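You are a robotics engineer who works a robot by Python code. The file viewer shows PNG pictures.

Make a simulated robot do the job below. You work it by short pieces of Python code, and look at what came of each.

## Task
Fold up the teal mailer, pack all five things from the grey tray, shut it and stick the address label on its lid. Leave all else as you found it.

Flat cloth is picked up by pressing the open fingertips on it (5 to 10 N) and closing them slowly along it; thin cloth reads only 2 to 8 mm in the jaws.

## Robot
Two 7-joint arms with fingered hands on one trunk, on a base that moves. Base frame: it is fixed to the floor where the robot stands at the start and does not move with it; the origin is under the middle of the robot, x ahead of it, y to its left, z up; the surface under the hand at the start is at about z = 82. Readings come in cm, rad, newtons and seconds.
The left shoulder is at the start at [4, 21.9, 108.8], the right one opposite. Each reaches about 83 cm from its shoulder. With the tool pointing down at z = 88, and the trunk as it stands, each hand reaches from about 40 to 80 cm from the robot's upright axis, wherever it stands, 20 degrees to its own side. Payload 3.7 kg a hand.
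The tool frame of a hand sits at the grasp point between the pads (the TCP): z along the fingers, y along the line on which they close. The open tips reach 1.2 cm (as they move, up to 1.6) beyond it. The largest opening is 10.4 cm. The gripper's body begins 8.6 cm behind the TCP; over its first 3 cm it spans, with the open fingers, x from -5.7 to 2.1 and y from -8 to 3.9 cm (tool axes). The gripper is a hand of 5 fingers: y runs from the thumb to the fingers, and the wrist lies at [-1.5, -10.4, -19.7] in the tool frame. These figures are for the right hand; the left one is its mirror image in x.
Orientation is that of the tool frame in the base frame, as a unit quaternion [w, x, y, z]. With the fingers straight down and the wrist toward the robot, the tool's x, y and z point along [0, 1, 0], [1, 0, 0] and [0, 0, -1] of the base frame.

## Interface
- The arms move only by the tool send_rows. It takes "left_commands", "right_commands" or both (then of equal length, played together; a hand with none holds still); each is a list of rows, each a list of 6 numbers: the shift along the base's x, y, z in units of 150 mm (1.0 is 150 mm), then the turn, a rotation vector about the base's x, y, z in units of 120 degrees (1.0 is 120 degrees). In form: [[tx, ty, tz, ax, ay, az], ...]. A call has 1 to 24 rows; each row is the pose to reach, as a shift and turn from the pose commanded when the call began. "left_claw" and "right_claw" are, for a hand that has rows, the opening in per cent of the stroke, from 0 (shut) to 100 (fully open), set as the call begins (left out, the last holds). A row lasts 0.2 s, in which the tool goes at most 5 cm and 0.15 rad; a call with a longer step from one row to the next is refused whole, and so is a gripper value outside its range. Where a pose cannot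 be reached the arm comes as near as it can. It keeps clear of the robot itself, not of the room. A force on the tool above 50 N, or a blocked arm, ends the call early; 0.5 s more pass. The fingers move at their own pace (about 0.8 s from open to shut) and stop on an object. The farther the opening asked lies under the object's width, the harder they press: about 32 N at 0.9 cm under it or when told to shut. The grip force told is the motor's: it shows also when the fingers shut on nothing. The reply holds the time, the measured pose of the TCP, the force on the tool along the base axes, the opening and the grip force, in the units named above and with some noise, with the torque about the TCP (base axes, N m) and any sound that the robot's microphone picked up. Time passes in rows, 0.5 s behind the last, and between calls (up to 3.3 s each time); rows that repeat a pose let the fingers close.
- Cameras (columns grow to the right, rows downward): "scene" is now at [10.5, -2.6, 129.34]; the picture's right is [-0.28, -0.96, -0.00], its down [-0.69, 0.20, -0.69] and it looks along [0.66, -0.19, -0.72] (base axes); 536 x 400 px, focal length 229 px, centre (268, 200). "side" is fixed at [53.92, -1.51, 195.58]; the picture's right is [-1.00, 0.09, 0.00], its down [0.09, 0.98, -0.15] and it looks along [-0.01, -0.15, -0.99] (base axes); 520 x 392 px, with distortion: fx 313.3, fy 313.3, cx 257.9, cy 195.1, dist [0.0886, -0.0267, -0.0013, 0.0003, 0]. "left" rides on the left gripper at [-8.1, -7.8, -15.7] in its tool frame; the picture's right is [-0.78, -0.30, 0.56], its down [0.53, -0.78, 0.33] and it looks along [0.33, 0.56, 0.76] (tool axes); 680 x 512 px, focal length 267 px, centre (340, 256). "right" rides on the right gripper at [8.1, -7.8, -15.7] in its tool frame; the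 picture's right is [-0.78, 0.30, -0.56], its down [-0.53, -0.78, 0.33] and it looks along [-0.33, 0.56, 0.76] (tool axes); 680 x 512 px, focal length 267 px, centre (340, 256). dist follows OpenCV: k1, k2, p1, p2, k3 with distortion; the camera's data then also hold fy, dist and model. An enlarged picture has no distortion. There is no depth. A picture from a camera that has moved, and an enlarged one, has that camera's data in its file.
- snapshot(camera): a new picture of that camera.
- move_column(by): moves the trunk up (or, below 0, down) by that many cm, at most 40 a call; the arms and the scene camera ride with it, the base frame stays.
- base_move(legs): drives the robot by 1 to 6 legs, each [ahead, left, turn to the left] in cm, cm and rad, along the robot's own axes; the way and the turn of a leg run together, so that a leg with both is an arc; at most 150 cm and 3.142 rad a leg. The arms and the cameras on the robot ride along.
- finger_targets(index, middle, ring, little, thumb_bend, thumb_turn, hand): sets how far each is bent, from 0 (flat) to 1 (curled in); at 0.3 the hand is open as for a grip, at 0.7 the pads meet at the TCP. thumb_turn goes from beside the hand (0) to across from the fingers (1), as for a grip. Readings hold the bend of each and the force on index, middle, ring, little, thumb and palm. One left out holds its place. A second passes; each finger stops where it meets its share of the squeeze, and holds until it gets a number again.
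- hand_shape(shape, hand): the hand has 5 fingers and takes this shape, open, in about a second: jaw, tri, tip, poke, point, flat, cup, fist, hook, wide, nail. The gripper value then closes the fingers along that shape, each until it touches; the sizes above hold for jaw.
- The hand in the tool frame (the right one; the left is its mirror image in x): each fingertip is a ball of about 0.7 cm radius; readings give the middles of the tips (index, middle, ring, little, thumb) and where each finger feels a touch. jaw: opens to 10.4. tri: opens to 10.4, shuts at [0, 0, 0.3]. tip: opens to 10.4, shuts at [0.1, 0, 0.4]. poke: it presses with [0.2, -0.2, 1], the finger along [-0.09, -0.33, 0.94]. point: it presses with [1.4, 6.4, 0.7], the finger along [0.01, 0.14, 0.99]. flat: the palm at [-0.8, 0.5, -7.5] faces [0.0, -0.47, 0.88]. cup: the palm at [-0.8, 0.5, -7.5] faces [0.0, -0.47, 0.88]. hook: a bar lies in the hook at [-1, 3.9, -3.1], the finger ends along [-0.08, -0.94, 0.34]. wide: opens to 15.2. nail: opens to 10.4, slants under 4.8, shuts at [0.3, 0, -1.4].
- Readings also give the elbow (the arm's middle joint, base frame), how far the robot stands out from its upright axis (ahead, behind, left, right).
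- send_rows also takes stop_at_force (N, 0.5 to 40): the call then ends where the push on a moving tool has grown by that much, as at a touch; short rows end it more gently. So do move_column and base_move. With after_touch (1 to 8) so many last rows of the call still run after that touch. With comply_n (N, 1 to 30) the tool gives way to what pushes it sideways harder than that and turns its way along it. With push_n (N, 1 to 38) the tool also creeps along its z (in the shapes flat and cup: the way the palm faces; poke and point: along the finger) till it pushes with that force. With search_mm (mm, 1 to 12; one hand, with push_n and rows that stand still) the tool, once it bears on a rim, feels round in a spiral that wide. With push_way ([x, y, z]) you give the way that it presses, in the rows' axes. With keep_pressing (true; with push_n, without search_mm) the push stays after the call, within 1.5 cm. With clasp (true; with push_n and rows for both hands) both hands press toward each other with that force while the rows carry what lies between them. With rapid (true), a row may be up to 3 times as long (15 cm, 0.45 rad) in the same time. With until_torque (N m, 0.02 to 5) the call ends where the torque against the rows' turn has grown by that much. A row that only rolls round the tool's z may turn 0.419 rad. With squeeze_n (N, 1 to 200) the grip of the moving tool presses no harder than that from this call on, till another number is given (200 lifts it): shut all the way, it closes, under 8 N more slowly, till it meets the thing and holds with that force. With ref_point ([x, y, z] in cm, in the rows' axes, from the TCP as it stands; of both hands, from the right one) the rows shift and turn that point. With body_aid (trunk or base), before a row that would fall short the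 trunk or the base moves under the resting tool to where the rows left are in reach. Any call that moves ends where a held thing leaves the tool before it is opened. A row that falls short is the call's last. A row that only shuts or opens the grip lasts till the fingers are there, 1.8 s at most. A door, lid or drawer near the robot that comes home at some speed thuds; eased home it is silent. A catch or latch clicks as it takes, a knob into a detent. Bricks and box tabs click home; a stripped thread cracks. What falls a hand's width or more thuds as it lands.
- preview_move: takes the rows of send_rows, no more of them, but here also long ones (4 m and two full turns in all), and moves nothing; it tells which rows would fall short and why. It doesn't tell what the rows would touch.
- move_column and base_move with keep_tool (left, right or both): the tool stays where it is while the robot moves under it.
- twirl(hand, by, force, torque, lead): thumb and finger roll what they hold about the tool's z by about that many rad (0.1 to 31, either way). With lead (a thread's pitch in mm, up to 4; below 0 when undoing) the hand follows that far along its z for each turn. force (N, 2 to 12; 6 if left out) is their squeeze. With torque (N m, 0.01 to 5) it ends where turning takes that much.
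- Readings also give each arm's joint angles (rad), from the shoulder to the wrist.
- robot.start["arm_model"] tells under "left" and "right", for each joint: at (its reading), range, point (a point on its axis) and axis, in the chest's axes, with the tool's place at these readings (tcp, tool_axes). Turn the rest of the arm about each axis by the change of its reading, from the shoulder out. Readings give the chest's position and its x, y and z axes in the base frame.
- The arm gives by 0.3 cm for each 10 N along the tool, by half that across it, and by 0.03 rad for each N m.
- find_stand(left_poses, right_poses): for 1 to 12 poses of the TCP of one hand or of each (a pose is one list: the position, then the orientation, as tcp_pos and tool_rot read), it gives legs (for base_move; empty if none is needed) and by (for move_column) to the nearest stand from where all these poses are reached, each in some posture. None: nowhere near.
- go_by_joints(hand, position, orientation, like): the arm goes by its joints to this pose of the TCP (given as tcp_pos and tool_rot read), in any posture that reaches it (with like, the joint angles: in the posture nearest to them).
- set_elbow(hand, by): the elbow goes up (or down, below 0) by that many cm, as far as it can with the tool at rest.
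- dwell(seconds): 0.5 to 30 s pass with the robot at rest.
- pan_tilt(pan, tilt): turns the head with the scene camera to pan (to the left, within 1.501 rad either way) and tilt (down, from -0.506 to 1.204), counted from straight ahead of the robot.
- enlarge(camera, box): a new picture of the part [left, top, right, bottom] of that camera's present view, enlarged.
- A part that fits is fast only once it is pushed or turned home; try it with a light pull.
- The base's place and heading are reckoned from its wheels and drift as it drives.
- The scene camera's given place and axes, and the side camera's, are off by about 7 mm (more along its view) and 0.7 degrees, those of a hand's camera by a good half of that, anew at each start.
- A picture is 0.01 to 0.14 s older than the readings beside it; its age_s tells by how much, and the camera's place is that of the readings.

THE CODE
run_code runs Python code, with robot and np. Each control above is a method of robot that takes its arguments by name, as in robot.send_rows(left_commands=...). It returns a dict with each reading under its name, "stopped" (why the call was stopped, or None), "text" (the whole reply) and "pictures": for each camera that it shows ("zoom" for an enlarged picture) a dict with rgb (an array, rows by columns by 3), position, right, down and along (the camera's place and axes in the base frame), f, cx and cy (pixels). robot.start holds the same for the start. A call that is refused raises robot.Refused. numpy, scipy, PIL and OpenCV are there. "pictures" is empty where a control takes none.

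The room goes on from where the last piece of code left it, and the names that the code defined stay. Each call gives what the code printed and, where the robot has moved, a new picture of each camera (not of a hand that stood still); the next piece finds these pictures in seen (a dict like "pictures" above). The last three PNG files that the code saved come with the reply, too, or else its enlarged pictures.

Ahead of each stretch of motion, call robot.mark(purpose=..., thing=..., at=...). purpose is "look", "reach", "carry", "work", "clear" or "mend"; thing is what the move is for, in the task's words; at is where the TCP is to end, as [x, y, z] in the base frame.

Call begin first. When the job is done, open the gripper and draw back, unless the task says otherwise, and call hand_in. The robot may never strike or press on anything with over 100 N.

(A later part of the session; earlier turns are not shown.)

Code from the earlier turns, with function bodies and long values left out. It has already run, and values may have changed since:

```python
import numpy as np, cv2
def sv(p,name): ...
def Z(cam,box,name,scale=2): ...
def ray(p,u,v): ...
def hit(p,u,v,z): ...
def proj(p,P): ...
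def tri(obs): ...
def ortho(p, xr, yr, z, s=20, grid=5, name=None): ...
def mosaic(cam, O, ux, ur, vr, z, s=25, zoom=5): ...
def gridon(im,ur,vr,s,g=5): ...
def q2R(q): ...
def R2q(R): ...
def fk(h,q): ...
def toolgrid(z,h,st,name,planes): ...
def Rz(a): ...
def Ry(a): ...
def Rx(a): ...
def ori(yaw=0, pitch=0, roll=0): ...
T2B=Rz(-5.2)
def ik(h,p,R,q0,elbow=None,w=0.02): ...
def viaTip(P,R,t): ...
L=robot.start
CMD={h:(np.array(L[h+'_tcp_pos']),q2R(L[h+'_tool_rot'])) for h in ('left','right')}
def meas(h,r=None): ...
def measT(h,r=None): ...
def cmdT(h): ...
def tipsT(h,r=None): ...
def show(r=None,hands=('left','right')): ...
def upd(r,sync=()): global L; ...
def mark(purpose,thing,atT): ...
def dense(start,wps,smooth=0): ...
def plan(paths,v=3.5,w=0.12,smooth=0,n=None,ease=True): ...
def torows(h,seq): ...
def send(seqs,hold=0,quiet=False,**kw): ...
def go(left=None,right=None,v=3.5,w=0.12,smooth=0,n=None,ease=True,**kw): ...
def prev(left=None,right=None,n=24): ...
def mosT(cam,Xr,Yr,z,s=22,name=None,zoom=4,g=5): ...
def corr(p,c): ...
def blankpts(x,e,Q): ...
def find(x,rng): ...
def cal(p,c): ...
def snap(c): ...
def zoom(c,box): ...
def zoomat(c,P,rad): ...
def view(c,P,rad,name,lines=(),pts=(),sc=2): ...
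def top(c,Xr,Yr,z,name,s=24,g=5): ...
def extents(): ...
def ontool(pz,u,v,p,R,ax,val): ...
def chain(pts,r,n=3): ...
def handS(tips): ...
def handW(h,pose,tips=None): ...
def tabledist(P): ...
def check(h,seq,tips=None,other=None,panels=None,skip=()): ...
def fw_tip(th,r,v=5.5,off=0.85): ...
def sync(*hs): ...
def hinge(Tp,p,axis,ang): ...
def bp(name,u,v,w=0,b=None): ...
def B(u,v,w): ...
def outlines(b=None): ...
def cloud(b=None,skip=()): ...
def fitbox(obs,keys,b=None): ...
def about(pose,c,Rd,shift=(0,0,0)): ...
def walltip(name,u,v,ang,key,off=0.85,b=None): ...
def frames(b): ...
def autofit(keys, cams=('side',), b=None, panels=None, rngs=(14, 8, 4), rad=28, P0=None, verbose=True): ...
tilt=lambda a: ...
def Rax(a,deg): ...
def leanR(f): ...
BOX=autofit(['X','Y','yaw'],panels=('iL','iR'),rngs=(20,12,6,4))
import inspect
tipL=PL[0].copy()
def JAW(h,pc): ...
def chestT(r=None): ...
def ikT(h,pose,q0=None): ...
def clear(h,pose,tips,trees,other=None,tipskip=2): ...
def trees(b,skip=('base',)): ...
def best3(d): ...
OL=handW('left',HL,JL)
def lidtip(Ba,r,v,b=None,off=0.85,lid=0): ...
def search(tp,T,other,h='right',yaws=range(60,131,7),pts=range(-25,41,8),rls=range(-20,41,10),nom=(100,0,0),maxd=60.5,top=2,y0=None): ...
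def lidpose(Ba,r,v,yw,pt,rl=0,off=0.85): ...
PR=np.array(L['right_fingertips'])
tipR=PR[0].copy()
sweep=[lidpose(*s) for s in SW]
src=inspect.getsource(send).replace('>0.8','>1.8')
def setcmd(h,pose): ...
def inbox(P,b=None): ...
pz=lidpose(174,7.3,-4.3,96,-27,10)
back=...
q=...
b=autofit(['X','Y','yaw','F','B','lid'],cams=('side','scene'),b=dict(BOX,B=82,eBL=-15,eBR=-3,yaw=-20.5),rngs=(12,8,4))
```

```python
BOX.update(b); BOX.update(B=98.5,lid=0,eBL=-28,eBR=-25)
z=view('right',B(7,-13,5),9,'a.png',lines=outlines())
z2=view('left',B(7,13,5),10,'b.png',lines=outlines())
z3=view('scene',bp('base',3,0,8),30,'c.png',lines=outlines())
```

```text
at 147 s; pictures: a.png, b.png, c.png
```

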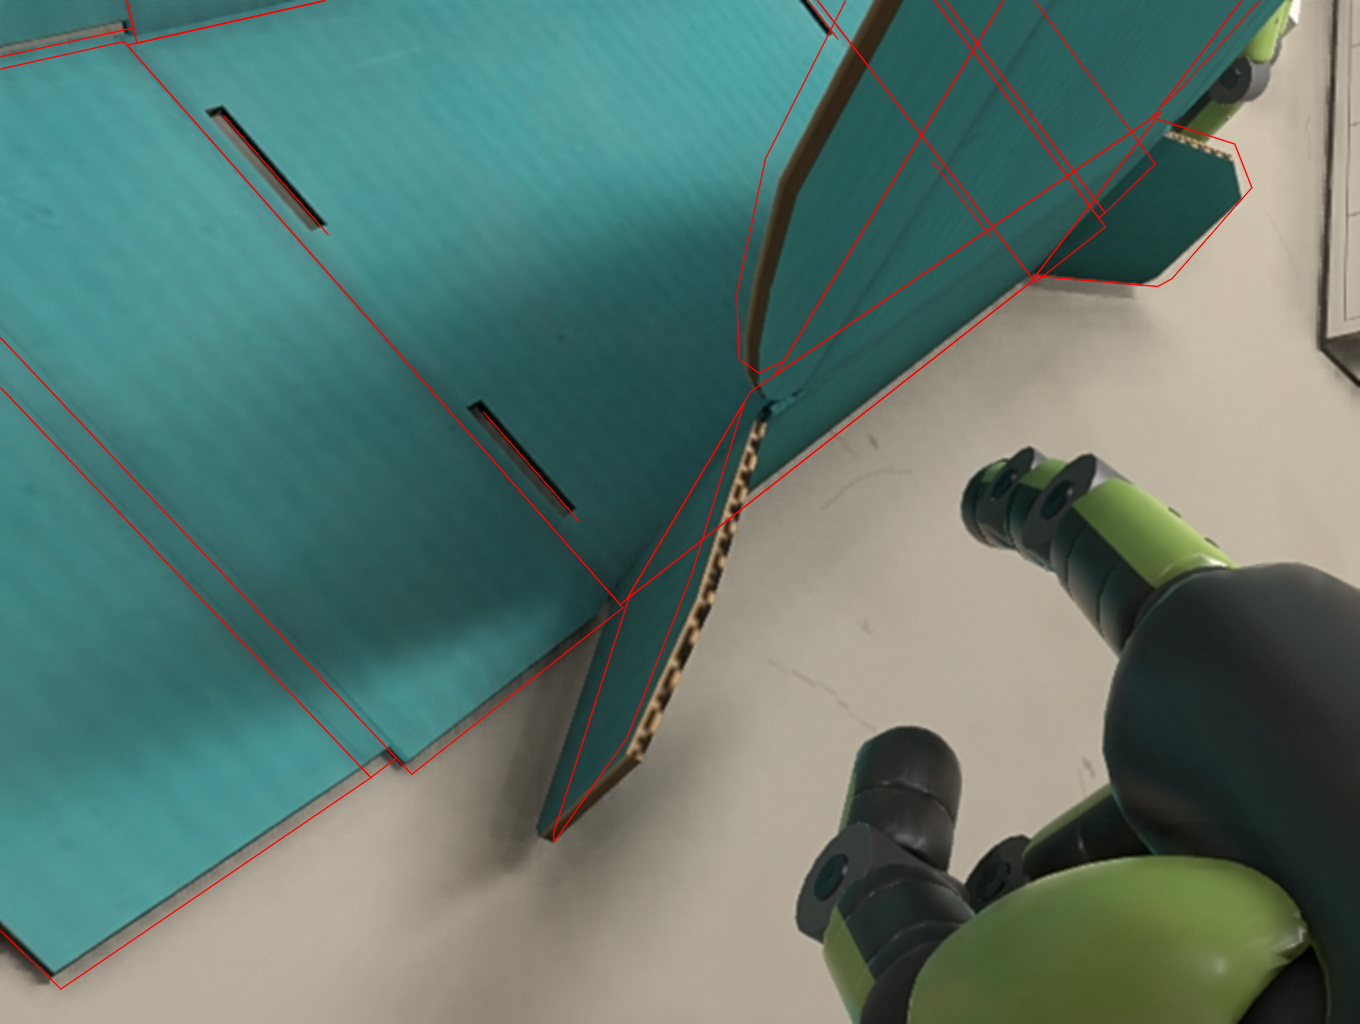

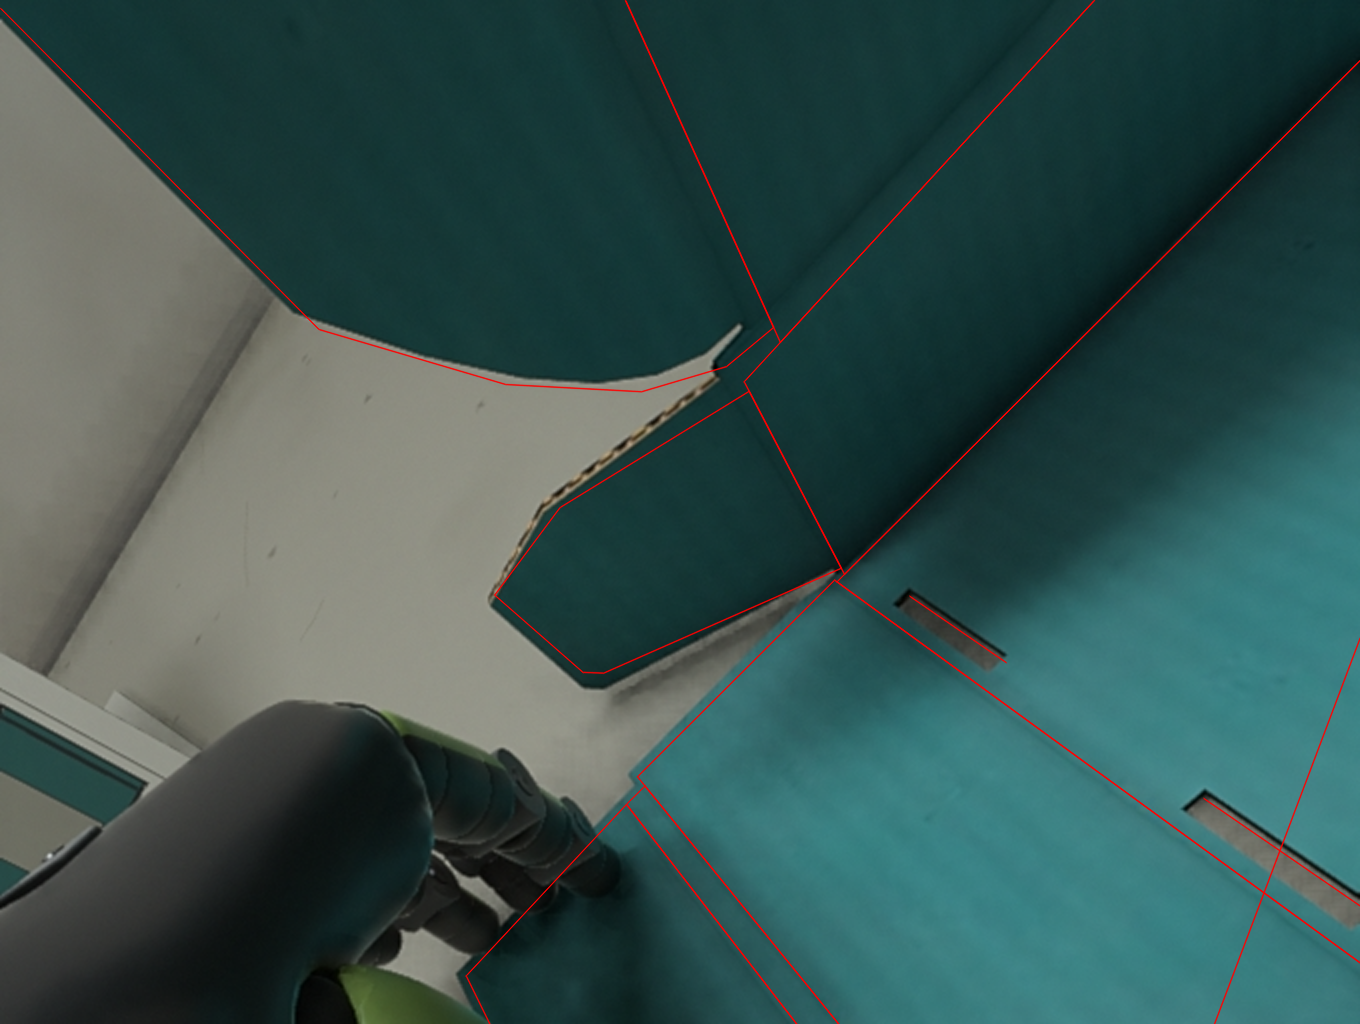

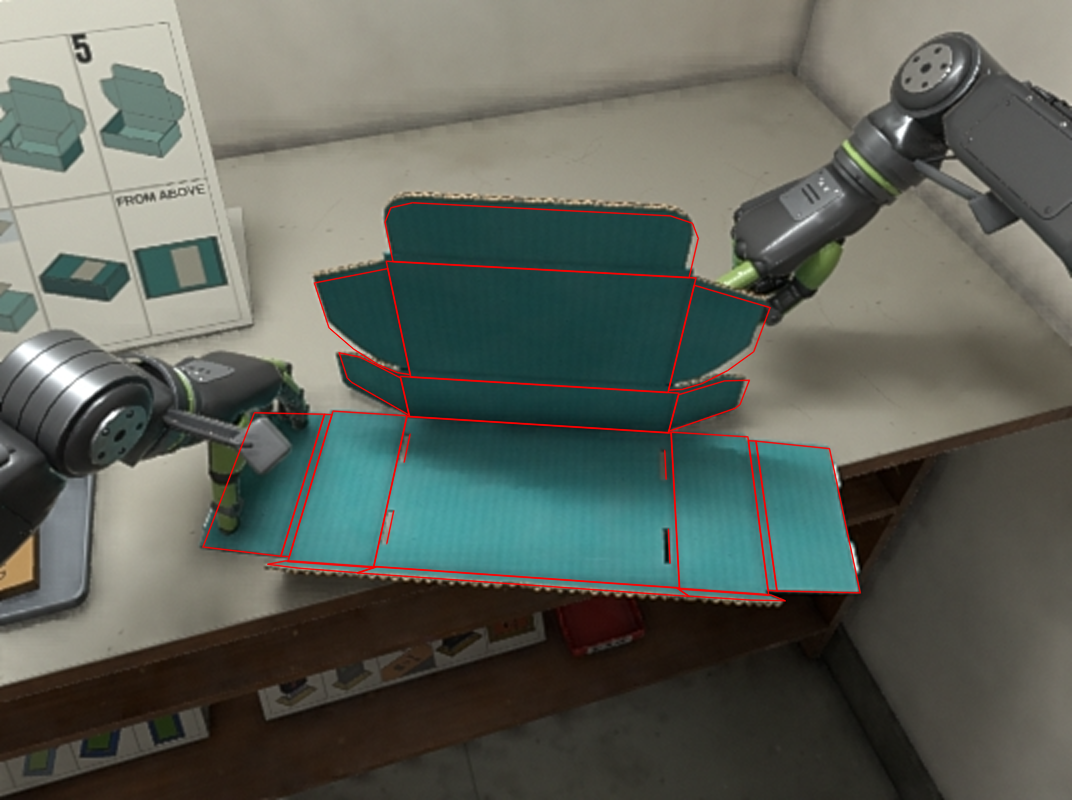

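```python
BOX.update(B=94,lid=2.5,eBL=-27,eBR=-27)
def earpose(nm,e,r,ze,yw,pt,rl=0,off=0.85,b=None):
    b=dict(b or BOX,**{nm:e}); su=1 if nm[1]=='B' else -1; sv=1 if nm[2]=='L' else -1
    tp=bp(nm,su*(7.16+ze),sv*(11.05+r),-off,b); return viaTip(tp,ori(b['yaw']+yw,pt,rl),tipL if sv>0 else tipR)
OL=handW('left',measT('left'))
b92=dict(BOX,B=92)
EB=[(-36,5.2,3.2,112,0),(-15,5.2,3.1,108,0),(10,5.2,3,102,-1),(35,5.1,3,96,-2),(60,5,3,88,-3),(85,5,3,79,-4),(110,5,3,69,-5),(130,5,3,61,-6),(150,5,3,54,-7)]
eb=[earpose('eBR',*s,b=b92) for s in EB]
q=None
for s,p in zip(EB,eb):
    q,e,pts,mg=ikT('right',p,q)
    print(s[0],inbox(p[0]+p[1]@tipR).round(1),best3(clear('right',p,PR,trees(dict(b92,eBR=max(s[0],-27)),()),OL)),'ik %.2f mg %.2f'%(e,mg),q.round(2),'elb',pts[3].round(0))
for p in plan({'right':eb[:1]},v=1)['right']: print(best3(clear('right',p,PR,trees(BOX),tipskip=0)))
```

```text
-36 [ 10.8 -14.8   3.3] eBR 0.7, table 2.7, sR 4.9 ik 0.26 mg 0.14 [ 1.22  0.57 -1.01  0.17  1.73 -1.65 -2.08] elb [ 19. -67. 110.]
-15 [  9.2 -15.9   3.2] eBR 0.1, table 2.5, sR 3.8 ik 0.00 mg 0.48 [ 1.09  0.82 -1.1   0.64  1.92 -1.53 -1.84] elb [ 13. -73. 109.]
10 [  7.  -16.3   3. ] eBR 0.3, table 2.3, iR 2.8 ik 0.00 mg 0.61 [ 0.91  1.   -0.97  1.01  1.91 -1.4  -1.61] elb [  8. -77. 108.]
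35 [  4.8 -15.7   2.9] eBR 0.6, table 2.3, iR 2.5 ik 0.00 mg 0.71 [ 0.7   1.1  -0.8   1.28  1.85 -1.29 -1.4 ] elb [  3. -79. 108.]
60 [  3.2 -14.3   2.9] eBR 0.7, table 2.2, iR 2.5 ik 0.00 mg 0.84 [ 0.47  1.17 -0.61  1.52  1.75 -1.17 -1.14] elb [ -0. -80. 107.]
85 [  2.2 -12.3   2.8] eBR 0.8, table 2.2, iR 2.6 ik 0.00 mg 0.79 [ 0.32  1.21 -0.51  1.73  1.63 -1.04 -0.84] elb [ -2. -81. 108.]
110 [  2.1 -10.1   2.8] eBR 0.8, table 2.2, sR 2.7 ik 0.00 mg 0.63 [ 0.33  1.26 -0.61  1.89  1.45 -0.91 -0.47] elb [ -3. -81. 109.]
130 [ 2.7 -8.5  2.8] eBR 0.7, table 2.2, dR 2.6 ik 0.00 mg 0.54 [ 0.45  1.27 -0.77  1.97  1.27 -0.88 -0.14] elb [ -2. -81. 109.]
150 [ 3.8 -7.1  2.9] eBR 0.6, dR 1.6, table 2.2 ik 0.00 mg 0.50 [ 0.59  1.24 -0.92  2.01  1.13 -0.91  0.13] elb [ -0. -81. 109.]
eBR 3.2, dR 3.4, lid 3.5
eBR 2.7, dR 3.3, B 3.4
eBR 2.2, B 3.4, dR 3.4
eBR 1.8, B 3.6, dR 3.7
eBR 1.5, B 3.8, dR 4.1
eBR 1.3, table 3.7, B 4.1
eBR 1.0, table 3.0, sR 4.3
eBR 0.8, table 2.7, sR 4.1
at 147 s; pictures: none, as the robot has not moved
```

```python
EB[0]=(-36,5.4,3.2,104,-4); EB[1]=(-15,5.3,3.1,104,-3)
eb=[earpose('eBR',*s,b=b92) for s in EB]
print(ikT('right',eb[0])[1:4:2],best3(clear('right',eb[0],PR,trees(BOX),OL)))
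mark('work','teal mailer: fold the right back ear in',eb[-1][0])
go(right=eb,v=2.0,w=0.1,smooth=0.75)
print(inbox(tipsT('right')[0]),L['right_fingertips'][0])
b=dict(BOX,B=92,eBR=145)
z=view('side',bp('base',3,-6,0),20,'a.png',lines=outlines(b))
z2=view('scene',bp('base',3,-6,3),20,'b.png',lines=outlines(b))
```

```text
(np.float64(0.0014114562922850902), np.float64(0.5392263731020741)) eBR 0.7, table 2.7, sR 4.9
t 151.8 stopped: None | chest [-11.2 -29.4 118.2]
  left T [ 43.41 -23.92  83.18] dcmd [-0.1  -0.17 -0.14] drot 0.015 F [-1.1  1.4 27.7] w 9.17 ff [7.1, 6.6, 0.0, 0.1, 13.8, 0.0] elb [15.  4. 99.] q [ 0.8   0.42 -0.94  1.57  0.67 -1.14  0.31]
  right T [ 29.26 -57.91  83.81] dcmd [ 0.15  0.15 -0.02] drot 0.005 F [-0.2  0.1  1.1] w 5.32 ff [0.3, 0.0, 0.1, 0.0, 0.0, 0.0] elb [  1. -81. 111.] q [ 0.75  1.26 -1.09  2.03  1.13 -0.87  0.18]
  > left_touch: [[-0.93, 5.52, 1.0], [0.88, 5.91, 1.01], -, -, [-0.1, -6.09, 0.86]]
  > right_touch: [[1.28, 10.72, -3.02], -, -, -, -]
  > right joints allow a turn about the tool's z of: [2.443, -3.316]
[ 3.76149981 -6.26149206  3.23932481] [1.69, 9.99, -2.85]
at 153 s; pictures: scene, right, side, a.png, b.png
```

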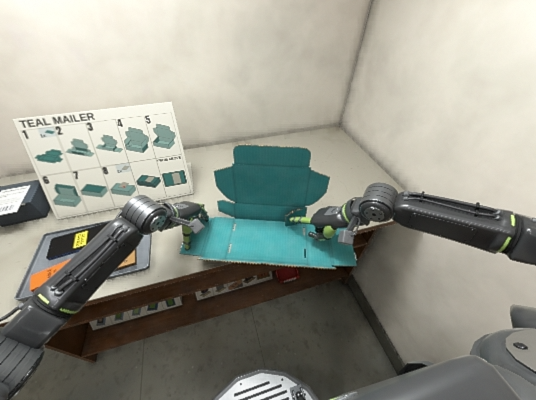

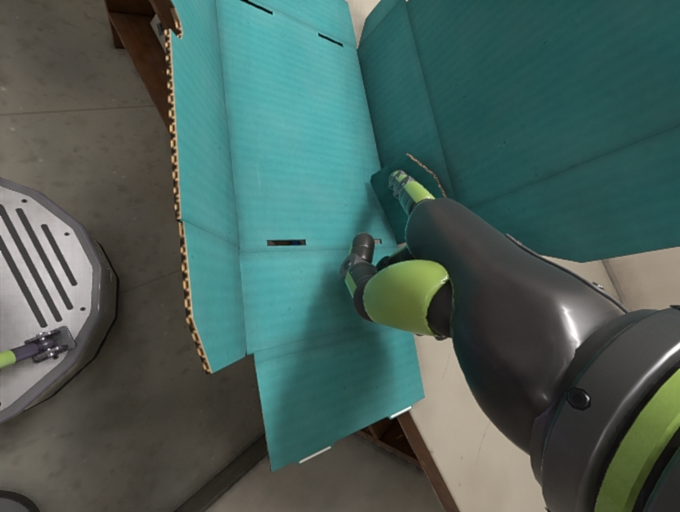

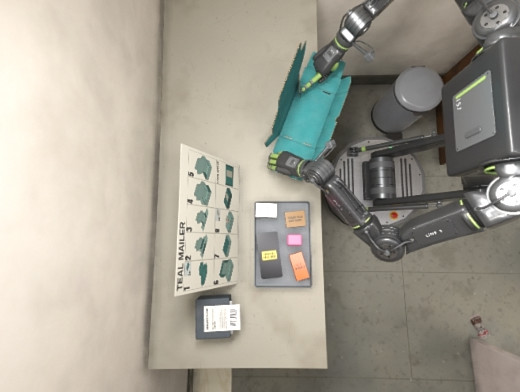

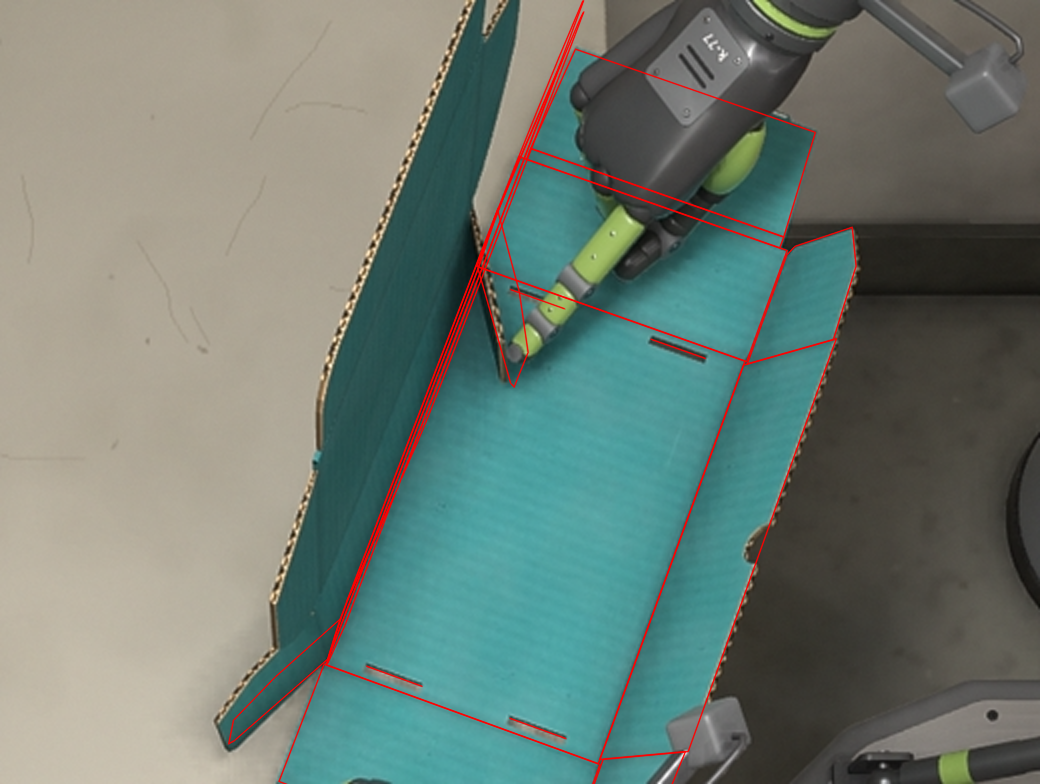

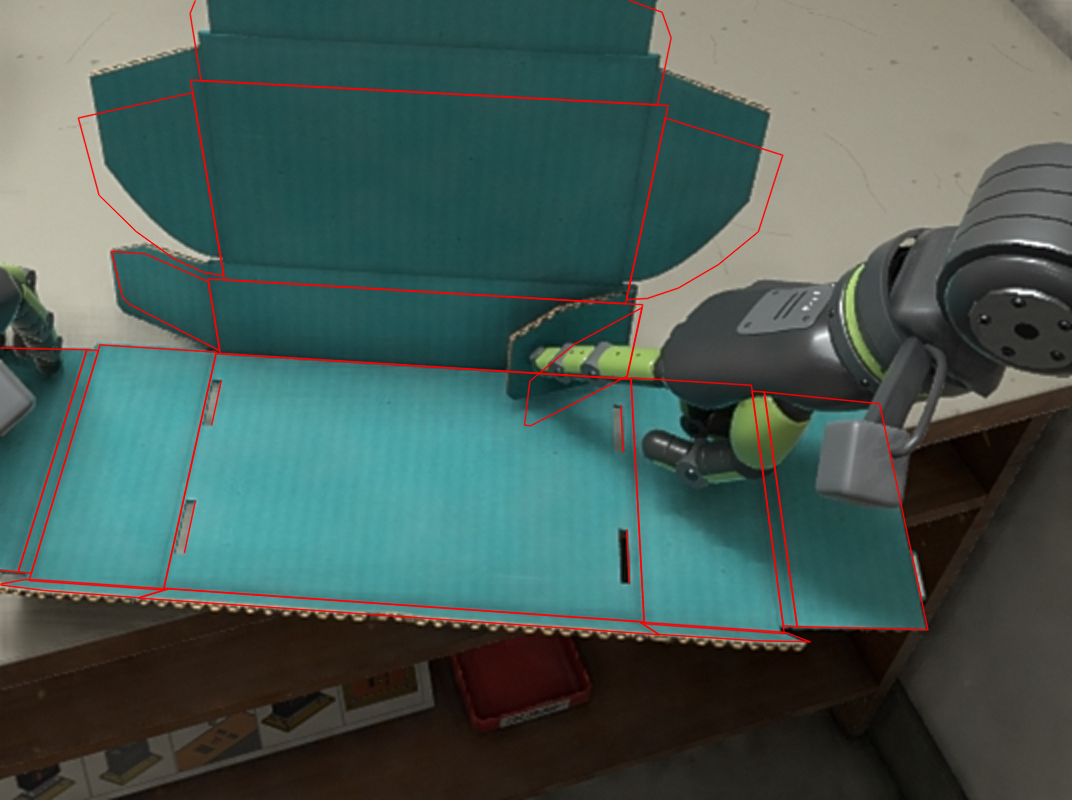

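```python
BOX.update(B=83,eBR=90)
OL=handW('left',measT('left'))
def fwpose(Fa,r,v,yw,pt,rl=0,off=0.85): return viaTip(bp('F',-7.16-r,v,-off,dict(BOX,F=Fa)),ori(BOX['yaw']+yw,pt,rl),tipR)
q=None
for s in [(48,5.4,4,62,12),(57,5.4,4,62,12),(75,5.4,4,60,8),(90,5.4,4,55,0),(105,5.4,4,50,-6),(120,5.4,4,45,-12),(135,5.4,4,40,-19),(150,5.4,4,36,-26),(165,5.4,4,34,-31)]:
    p=fwpose(*s); q,e,pts,mg=ikT('right',p,q)
    print(s,inbox(p[0]+p[1]@tipR).round(1),best3(clear('right',p,PR,trees(dict(BOX,F=max(s[0],57)),()),OL)),'ik %.2f mg %.2f'%(e,mg),q.round(2),'elb',pts[3].round(0),'wr',pts[5].round(0))
for Fa in (57,75,90):
    tp=bp('F',-7.16-5.4,4,-0.85,dict(BOX,F=Fa))
    print(Fa,search(tp,trees(dict(BOX,F=Fa),()),OL,yaws=range(30,91,6),pts=range(-24,41,8),rls=(-30,-15,0,15),nom=(62,0,0),top=3))
```

```text
(48, 5.4, 4, 62, 12) [-11.4   4.    3.4] F -0.4, eFR 3.1, base 4.6 ik 0.00 mg 0.16 [ 0.18  1.08 -0.93  2.36  0.29 -0.71  0.59] elb [ -4. -78. 102.] wr [ 11. -53.  98.]
(57, 5.4, 4, 62, 12) [-10.8   4.    4.1] F -0.7, eFR 3.2, base 4.5 ik 0.00 mg 0.16 [ 0.2   1.09 -0.92  2.36  0.34 -0.72  0.57] elb [ -3. -79. 103.] wr [ 11. -53.  99.]
(75, 5.4, 4, 60, 8) [-9.4  4.   5. ] F -0.1, eFR 3.4, base 4.9 ik 0.01 mg 0.13 [ 0.32  1.07 -0.93  2.38  0.46 -0.87  0.57] elb [ -2. -78. 103.] wr [ 13. -53. 102.]
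(90, 5.4, 4, 55, 0) [-8.   4.   5.4] F 0.5, eFR 4.3, table 5.0 ik 0.01 mg 0.11 [ 0.65  1.04 -1.16  2.4   0.57 -1.1   0.74] elb [  3. -78. 105.] wr [ 14. -51. 105.]
(105, 5.4, 4, 50, -6) [-6.6  4.   5.4] F 0.7, table 4.8, eFR 5.6 ik 0.01 mg 0.14 [ 0.94  0.99 -1.36  2.37  0.69 -1.22  0.89] elb [  8. -77. 108.] wr [ 16. -49. 107.]
(120, 5.4, 4, 45, -12) [-5.2  4.   5.1] F 0.9, table 4.4, base 5.4 ik 0.00 mg 0.20 [ 1.15  0.92 -1.51  2.31  0.84 -1.29  1.01] elb [ 11. -75. 110.] wr [ 19. -47. 108.]
(135, 5.4, 4, 40, -19) [-3.9  4.   4.4] F 1.1, table 3.8, base 4.7 ik 0.00 mg 0.31 [ 1.31  0.84 -1.61  2.21  1.02 -1.33  1.08] elb [ 14. -74. 112.] wr [ 22. -45. 109.]
(150, 5.4, 4, 36, -26) [-2.9  4.   3.4] F 1.2, table 2.8, base 3.8 ik 0.00 mg 0.43 [ 1.4   0.76 -1.67  2.08  1.19 -1.35  1.09] elb [ 16. -72. 114.] wr [ 25. -44. 110.]
(165, 5.4, 4, 34, -31) [-2.2  4.   2.2] F 1.3, table 1.6, base 2.6 ik 0.00 mg 0.54 [ 1.42  0.71 -1.69  1.97  1.29 -1.37  1.05] elb [ 17. -71. 114.] wr [ 28. -44. 110.]
57 [(0.66, 30, 40, 0, 33.4, 'F 0.8, table 5.3, base 5.5'), (0.63, 30, 40, -15, 32.8, 'F 0.8, table 5.3, base 5.5'), (0.62, 30, 40, 15, 34.1, 'F 0.8, table 5.3, base 5.5')]
75 [(0.69, 42, 32, 0, 29.4, 'F 0.8, base 4.5, eFR 4.6'), (0.69, 30, 24, 0, 26.7, 'F 0.8, table 5.2, base 5.5'), (0.68, 42, 40, 0, 32.6, 'F 0.9, base 3.8, eFR 4.8')]
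90 [(0.74, 60, 0, -30, 23.0, 'F 0.8, table 5.0, eFR 5.3'), (0.73, 48, 8, -15, 23.3, 'F 0.8, table 5.0, base 5.6'), (0.72, 60, 8, -30, 23.6, 'F 0.8, eFR 4.0, table 5.0')]
at 153 s; pictures: none, as the robot has not moved
```

```python
def tp_(u,v,w,yw,pt,rl=0,h='right'): return viaTip(bp('base',u,v,w),ori(BOX['yaw']+yw,pt,rl),tipR if h=='right' else tipL)
ret=[earpose('eBR',125,5,3.2,60,-6),earpose('eBR',100,5,3.6,64,-5),earpose('eBR',78,5.2,4.5,66,-4),tp_(-2,-12.5,8.3,68,-3),tp_(-11,-6,8.6,66,3),tp_(-13.2,1,6.5,60,18)]
FW=[(48,5.9,4,56,25),(62,5.8,4,56,22),(76,5.6,4,56,14),(90,5.4,4,54,4),(105,5.4,4,50,-5),(120,5.4,4,45,-12),(135,5.4,4,40,-19),(150,5.4,4,36,-26)]
fw=[fwpose(*s) for s in FW]
s1=plan({'right':ret+fw[:1]},v=3.0,w=0.11,smooth=1)
T=trees(dict(BOX,eBR=100),()); q=None
for p in s1['right']:
    q,e,pts,mg=ikT('right',p,q); print(inbox(p[0]+p[1]@tipR).round(1),best3(clear('right',p,PR,T,OL,tipskip=0)),'ik %.2f mg %.2f'%(e,mg),'elb',pts[3].round(0))
prev(right=ret+fw)
```

```text
[ 3.4 -8.1  3.4] eBR -0.3, base 2.6, table 2.7 ik 0.00 mg 0.51 elb [ -1. -81. 111.]
[  2.7 -10.5   4.1] eBR -0.3, base 3.4, sR 3.4 ik 0.00 mg 0.55 elb [ -3. -82. 112.]
[  2.2 -12.9   5.4] eBR 2.0, sR 4.7, table 4.8 ik 0.00 mg 0.58 elb [ -5. -82. 113.]
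[ -0.4 -12.7   7.2] eBR 3.0, sR 6.5, table 6.6 ik 0.00 mg 0.47 elb [ -6. -83. 116.]
[ -3.  -11.8   8.3] eBR 4.8, eFR 5.4, F 7.3 ik 0.00 mg 0.36 elb [ -7. -83. 119.]
[ -5.4 -10.1   8.4] eFR 3.7, F 5.3, eBR 6.5 ik 0.00 mg 0.26 elb [ -7. -83. 119.]
[-7.7 -8.4  8.5] eFR 2.8, F 3.6, base 7.8 ik 0.00 mg 0.17 elb [ -7. -83. 119.]
[-10.   -6.7   8.6] F 2.6, eFR 3.2, base 8.3 ik 0.01 mg 0.08 elb [ -7. -83. 119.]
[-11.4  -4.6   8.2] F 2.3, eFR 2.8, base 8.5 ik 0.01 mg 0.03 elb [ -6. -83. 117.]
[-12.   -2.5   7.6] F 1.8, eFR 2.0, sR 7.9 ik 0.01 mg 0.02 elb [ -6. -83. 114.]
[-12.7  -0.3   6.9] F 1.9, eFR 2.2, base 7.6 ik 0.01 mg 0.04 elb [ -6. -82. 110.]
[-12.9   1.6   6. ] F 1.7, eFR 2.9, base 7.0 ik 0.01 mg 0.09 elb [ -6. -80. 106.]
[-12.1   3.3   4.5] F 1.0, eFR 2.9, base 5.5 ik 0.00 mg 0.18 elb [ -6. -79. 102.]
[-11.7   4.    3.8] F 0.8, eFR 2.9, base 5.0 ik 0.00 mg 0.22 elb [ -6. -78. 101.]
every row is in reach
right fingertips at the last pose, as now bent (base frame): [[31.8, -42.1, 86.1], [23.4, -45.3, 93.1], [23.7, -46.6, 93.7], [24.1, -47.8, 94.1], [25.1, -42.5, 88.6]]
at 153 s; pictures: scene, side
```

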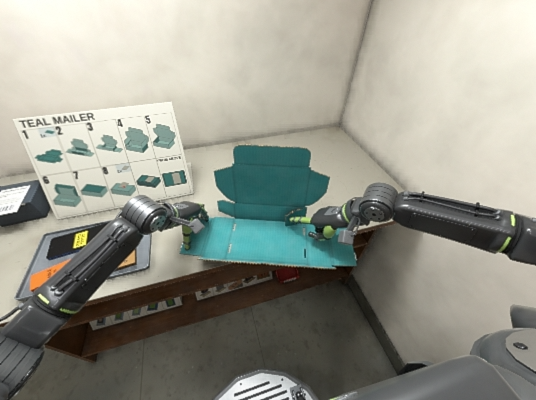

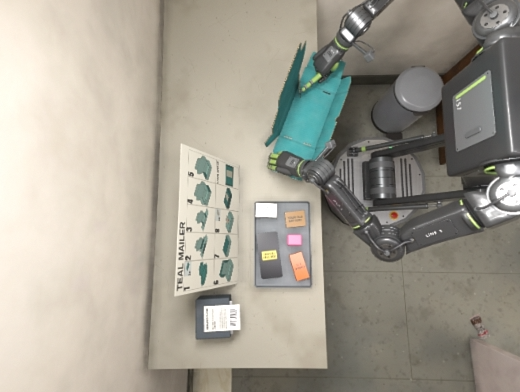

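```python
ret[3]=tp_(-2,-12.5,8.3,76,-3); ret[4]=tp_(-10.5,-5.5,8.4,82,4); ret[5]=tp_(-13,1.5,6.3,68,19)
s1=plan({'right':ret+fw[:1]},v=3.0,w=0.11,smooth=1); q=None; o=[]
for p in s1['right']:
    q,e,pts,mg=ikT('right',p,q); o.append((min(clear('right',p,PR,trees(dict(BOX,eBR=130),()),OL,tipskip=0).values()),mg))
print(np.round(o,2).tolist()); assert min(a for a,b in o)>0.5
mark('reach','teal mailer: front wall',fw[0][0])
send(s1,quiet=True)
z=view('side',bp('base',0,-3,0),22,'a.png',lines=outlines())
mark('work','teal mailer: crease the front wall',fw[-1][0])
go(right=fw[1:7],v=2.0,w=0.1,smooth=0.75)
print(inbox(tipsT('right')[0]),L['right_fingertips'][0])
z2=view('left',B(-4,8,3),12,'b.png',lines=outlines(dict(BOX,F=130)))
```

```text
[[-0.28, 0.51], [2.03, 0.55], [4.14, 0.59], [6.11, 0.54], [5.74, 0.46], [3.86, 0.39], [2.56, 0.31], [2.15, 0.25], [1.23, 0.2], [0.29, 0.17], [0.34, 0.15], [0.42, 0.17], [0.77, 0.2], [0.79, 0.22]]
Traceback (most recent call last):
  File "code84", line 5, in <module>
    print(np.round(o,2).tolist()); assert min(a for a,b in o)>0.5
                                          ^^^^^^^^^^^^^^^^^^^^^^^
AssertionError
at 153 s; pictures: none, as the robot has not moved
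```

```python
ret[4]=tp_(-10.5,-5.5,8.8,79,3); ret[5]=tp_(-13.3,1.5,6.8,64,17)
s1=plan({'right':ret+fw[:1]},v=3.0,w=0.11,smooth=1); q=None; o=[]
for p in s1['right']:
    q,e,pts,mg=ikT('right',p,q); o.append((min(clear('right',p,PR,trees(dict(BOX,eBR=130),()),OL,tipskip=0).values()),mg))
print(np.round(o,2).tolist()); assert min(a for a,b in o[1:])>0.5
mark('reach','teal mailer: front wall',fw[0][0])
send(s1,quiet=True)
z=view('side',bp('base',0,-3,0),22,'a.png',lines=outlines())
mark('work','teal mailer: crease the front wall',fw[-1][0])
go(right=fw[1:7],v=2.0,w=0.1,smooth=0.75)
print(inbox(tipsT('right')[0]),L['right_fingertips'][0])
z2=view('left',B(-4,8,3),12,'b.png',lines=outlines(dict(BOX,F=130)))
```

```text
[[-0.29, 0.51], [1.99, 0.55], [4.08, 0.59], [6.02, 0.54], [5.89, 0.46], [4.15, 0.37], [2.98, 0.29], [2.75, 0.22], [2.07, 0.15], [1.29, 0.1], [1.31, 0.08], [1.31, 0.1], [0.93, 0.18], [0.79, 0.22]]
t 159.0 stopped: None | chest [-11.2 -29.4 118.2]
  left T [ 43.56 -23.93  83.26] dcmd [ 0.06 -0.18 -0.06] drot 0.015 F [ 0.  -1.5 28.1] w 9.24 ff [6.0, 6.5, 0.0, 0.0, 15.3, 0.1] elb [15.  4. 98.] q [ 0.8   0.42 -0.94  1.57  0.67 -1.14  0.31]
  right T [ 24.34 -42.79  87.53] dcmd [-0.04  0.12  0.11] drot 0.008 F [-3.7  1.5 -0.5] w 4.9 ff [4.4, 0.0, 0.0, 0.0, 0.1, 0.1] elb [ 11. -71. 101.] q [ 0.76  0.71 -0.96  2.22  0.84 -1.7   0.82]
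  > left_touch: [[-0.83, 5.47, 0.94], [0.85, 5.87, 1.08], -, -, [-0.2, -6.0, 0.85]]
  > right_touch: [[1.1, 10.43, -2.42], -, -, -, -]
  > right joints allow a turn about the tool's z of: [2.443, -3.84]
[-4.21434973  4.38028745  4.58511088] [1.47, 9.58, -2.5]
at 159 s; pictures: scene, right, side, a.png, b.png
```

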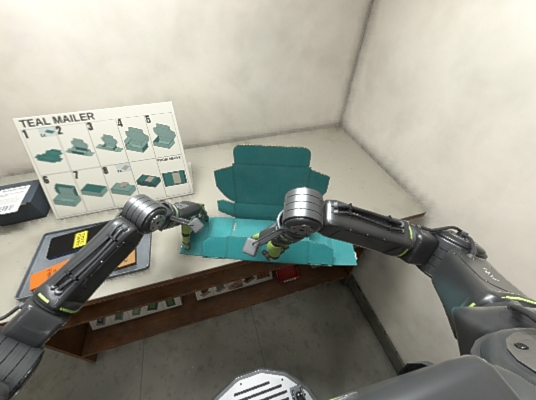

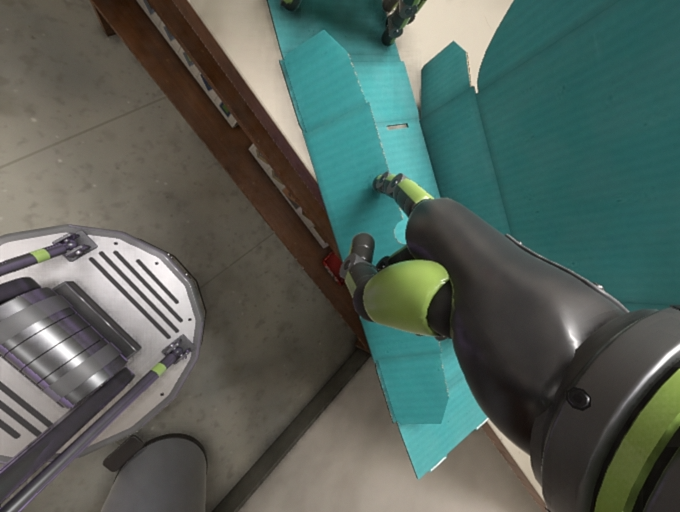

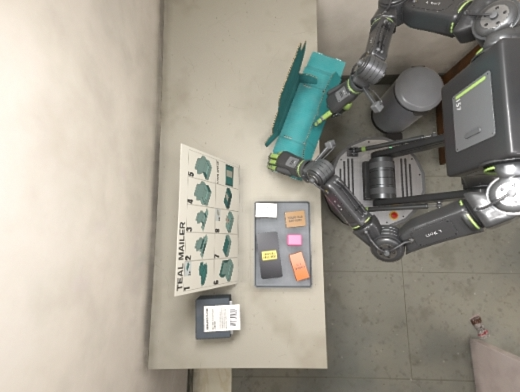

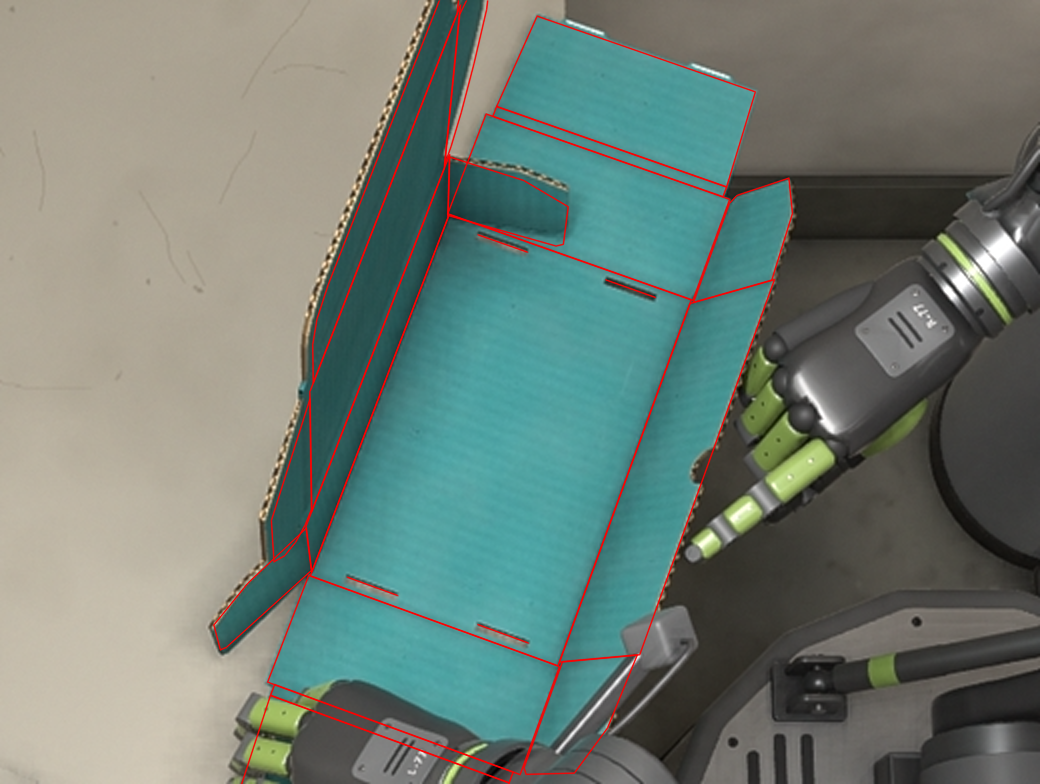

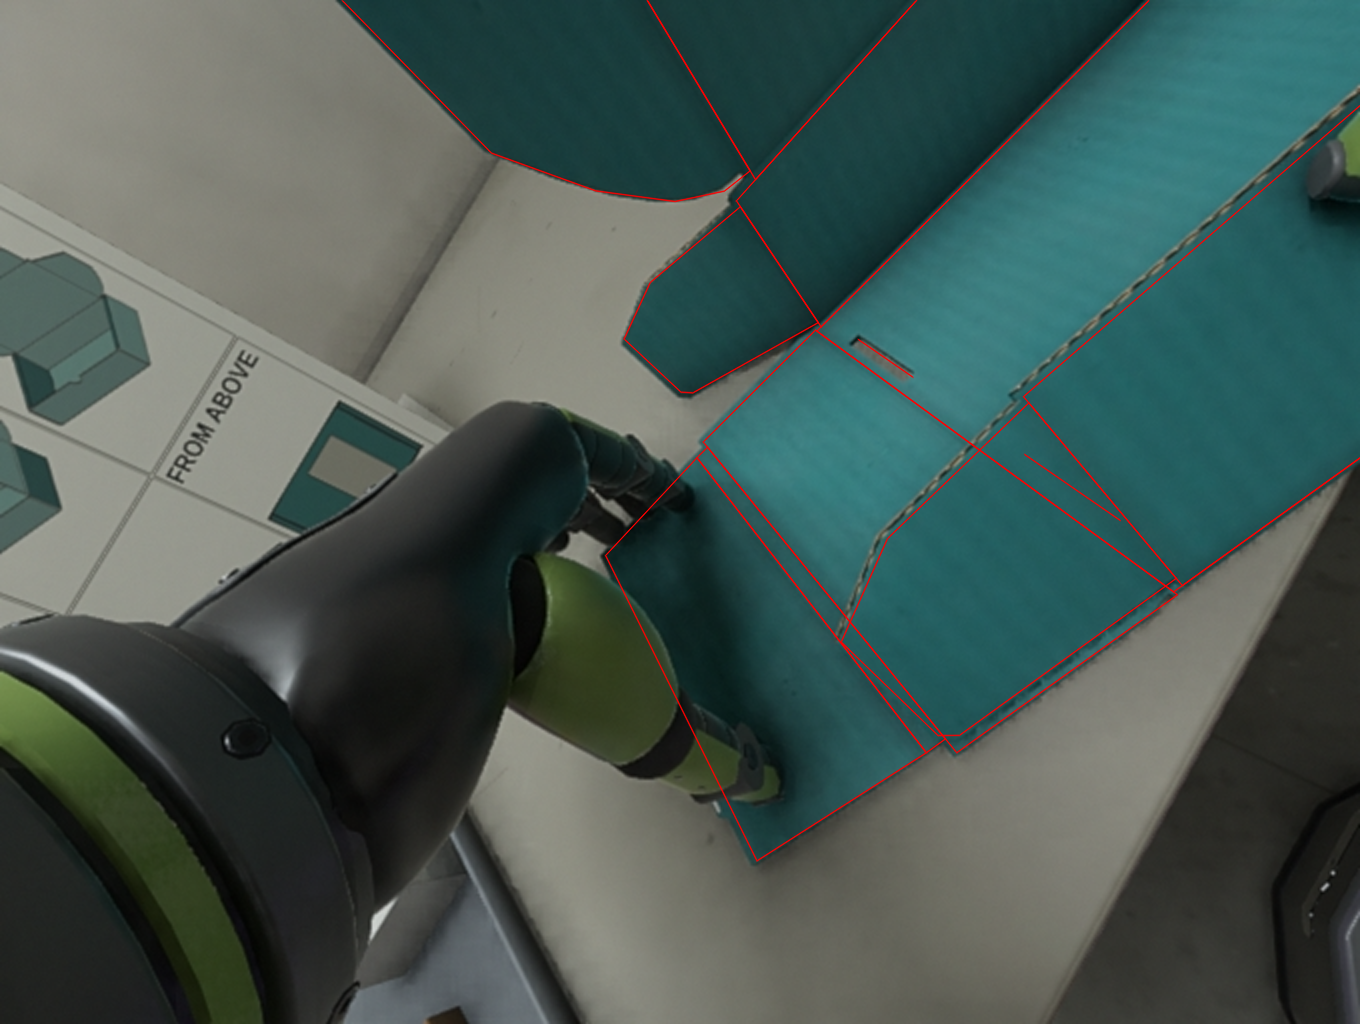

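```python
BOX.update(B=82,eBR=86)
go(right=[fw[-1],fwpose(168,5.4,4,34,-32)],v=1.0,w=0.07,smooth=0.5,hold=2)
print(inbox(tipsT('right')[0]),L['right_fingertips'][0])
z2=view('left',B(-4,8,3),12,'b.png',lines=outlines(dict(BOX,F=153,eFL=-35)))
```

```text
t 160.9 stopped: None | chest [-11.2 -29.4 118.1]
  left T [ 43.54 -23.83  83.26] dcmd [ 0.04 -0.08 -0.06] drot 0.015 F [ 1.2 -1.4 28.1] w 9.12 ff [2.8, 8.5, 0.0, 0.0, 16.7, 0.0] elb [15.  4. 98.] q [ 0.8   0.42 -0.94  1.57  0.67 -1.14  0.31]
  right T [ 26.47 -42.41  87.46] dcmd [0.32 0.12 0.31] drot 0.014 F [ 0.1 -0.3  8.2] w 5.46 ff [0.0, 8.0, 0.0, 0.1, 0.1, 0.0] elb [ 14. -68. 102.] q [ 0.91  0.61 -1.03  1.96  1.02 -1.8   0.87]
  > left_touch: [[-0.88, 5.49, 1.03], [0.88, 5.94, 0.9], -, -, [-0.21, -5.97, 0.99]]
  > right_touch: [-, [-1.31, 2.57, -2.35], -, -, -]
  > right joints allow a turn about the tool's z of: [2.618, -2.793]
[-1.60178179  4.20070907  2.28873181] [1.05, 9.69, -2.46]
at 161 s; pictures: scene, right, side, b.png
```

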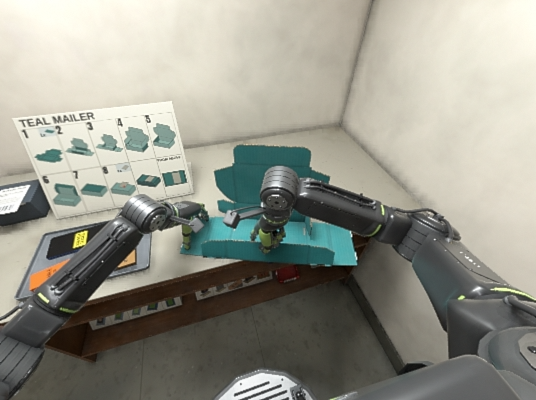

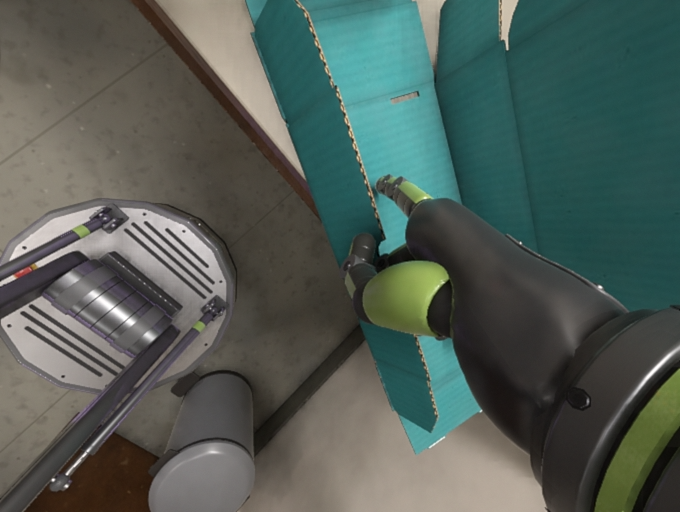

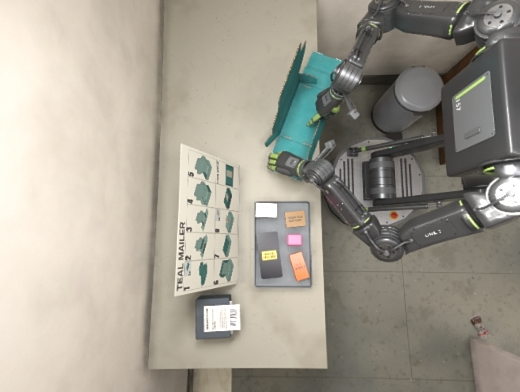

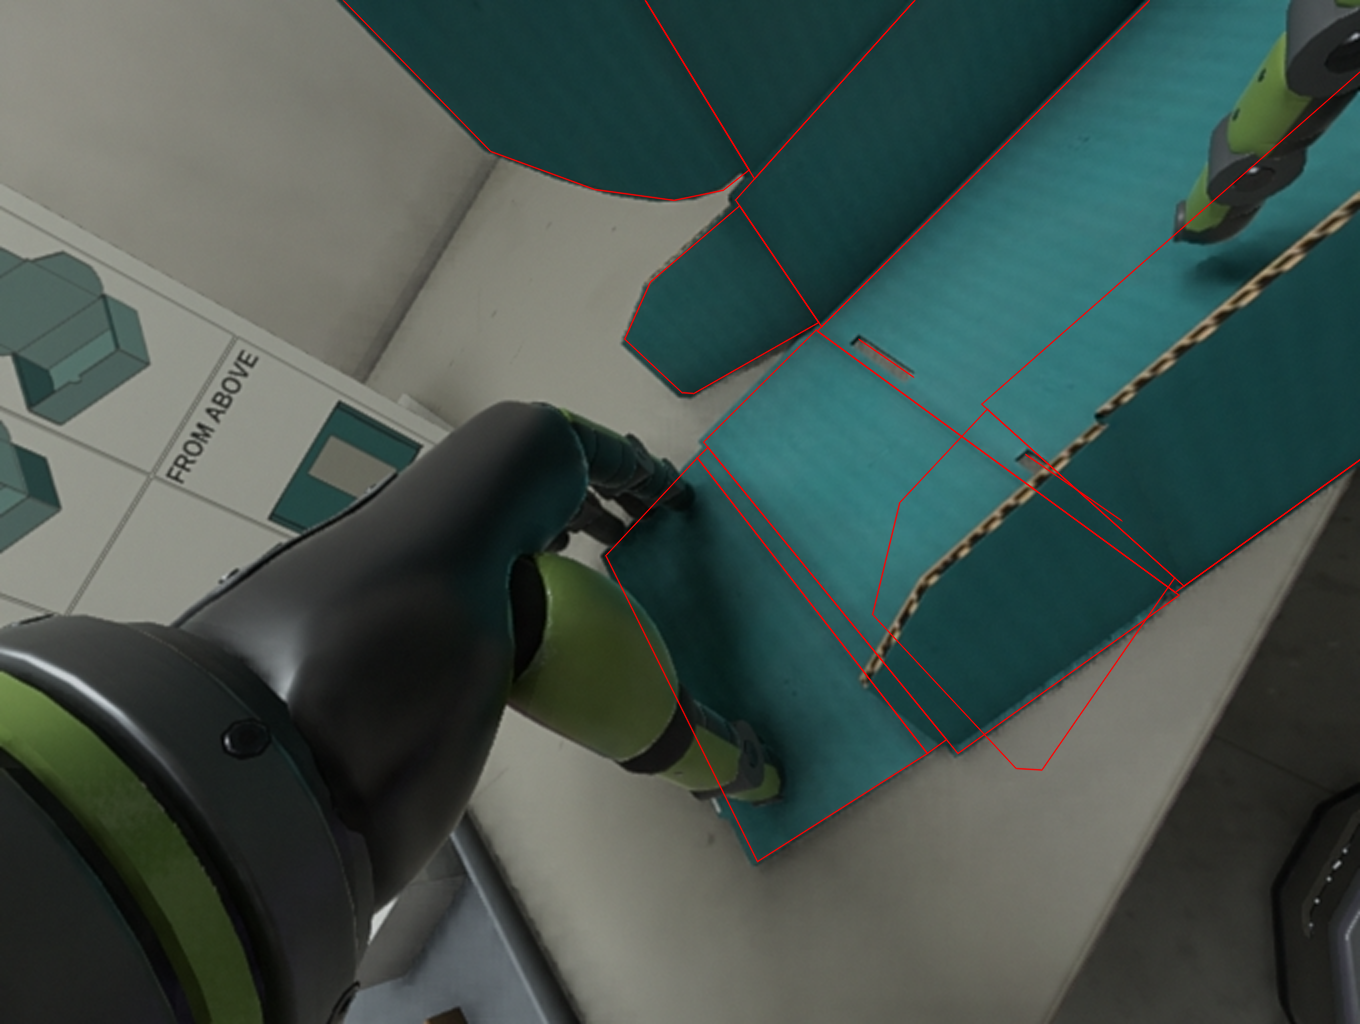

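```python
mark('clear','teal mailer: front wall',tp_(-4.5,2.5,8.5,45,-20)[0])
go(right=[tp_(-2.3,4,5.0,36,-30),tp_(-4.5,2.5,8.5,45,-20)],v=2.0,w=0.1,smooth=0.75)
b=autofit(['X','Y','yaw','F'],cams=('side','left'),b=dict(BOX,F=80),rngs=(14,8,4),panels=('F','eFL','eFR','iR','iL'),rad=22,P0=B(-3,0,2))
z2=view('left',B(-4,8,3),12,'b.png',lines=outlines(b))
z=view('side',bp('base',0,-3,0),22,'a.png',lines=outlines(b))
```

```text
t 163.3 stopped: None | chest [-11.2 -29.4 118.2]
  left T [ 43.53 -23.81  83.27] dcmd [ 0.03 -0.06 -0.05] drot 0.010 F [-0.7  0.4 28.5] w 9.24 ff [2.7, 10.9, 0.0, 0.0, 15.0, 0.0] elb [15.  4. 98.] q [ 0.8   0.42 -0.94  1.57  0.67 -1.14  0.31]
  right T [ 24.01 -44.74  91.72] dcmd [0.25 0.13 0.05] drot 0.008 F [-0.3  0.3 -0.1] w 5.05 ff [0.0, 0.0, 0.1, 0.0, 0.0, 0.1] elb [ 11. -73. 106.] q [ 0.93  0.82 -1.    2.26  1.06 -1.68  0.78]
  > left_touch: [[-0.96, 5.35, 1.1], [0.94, 5.97, 1.11], -, -, [-0.21, -5.86, 0.9]]
  > right joints allow a turn about the tool's z of: [2.443, -3.665]
{'X': 35.51, 'Y': -43.84, 'yaw': -20.35, 'F': 77.67} [42, 17] med res 0.27
at 163 s; pictures: scene, right, side, b.png, a.png
```

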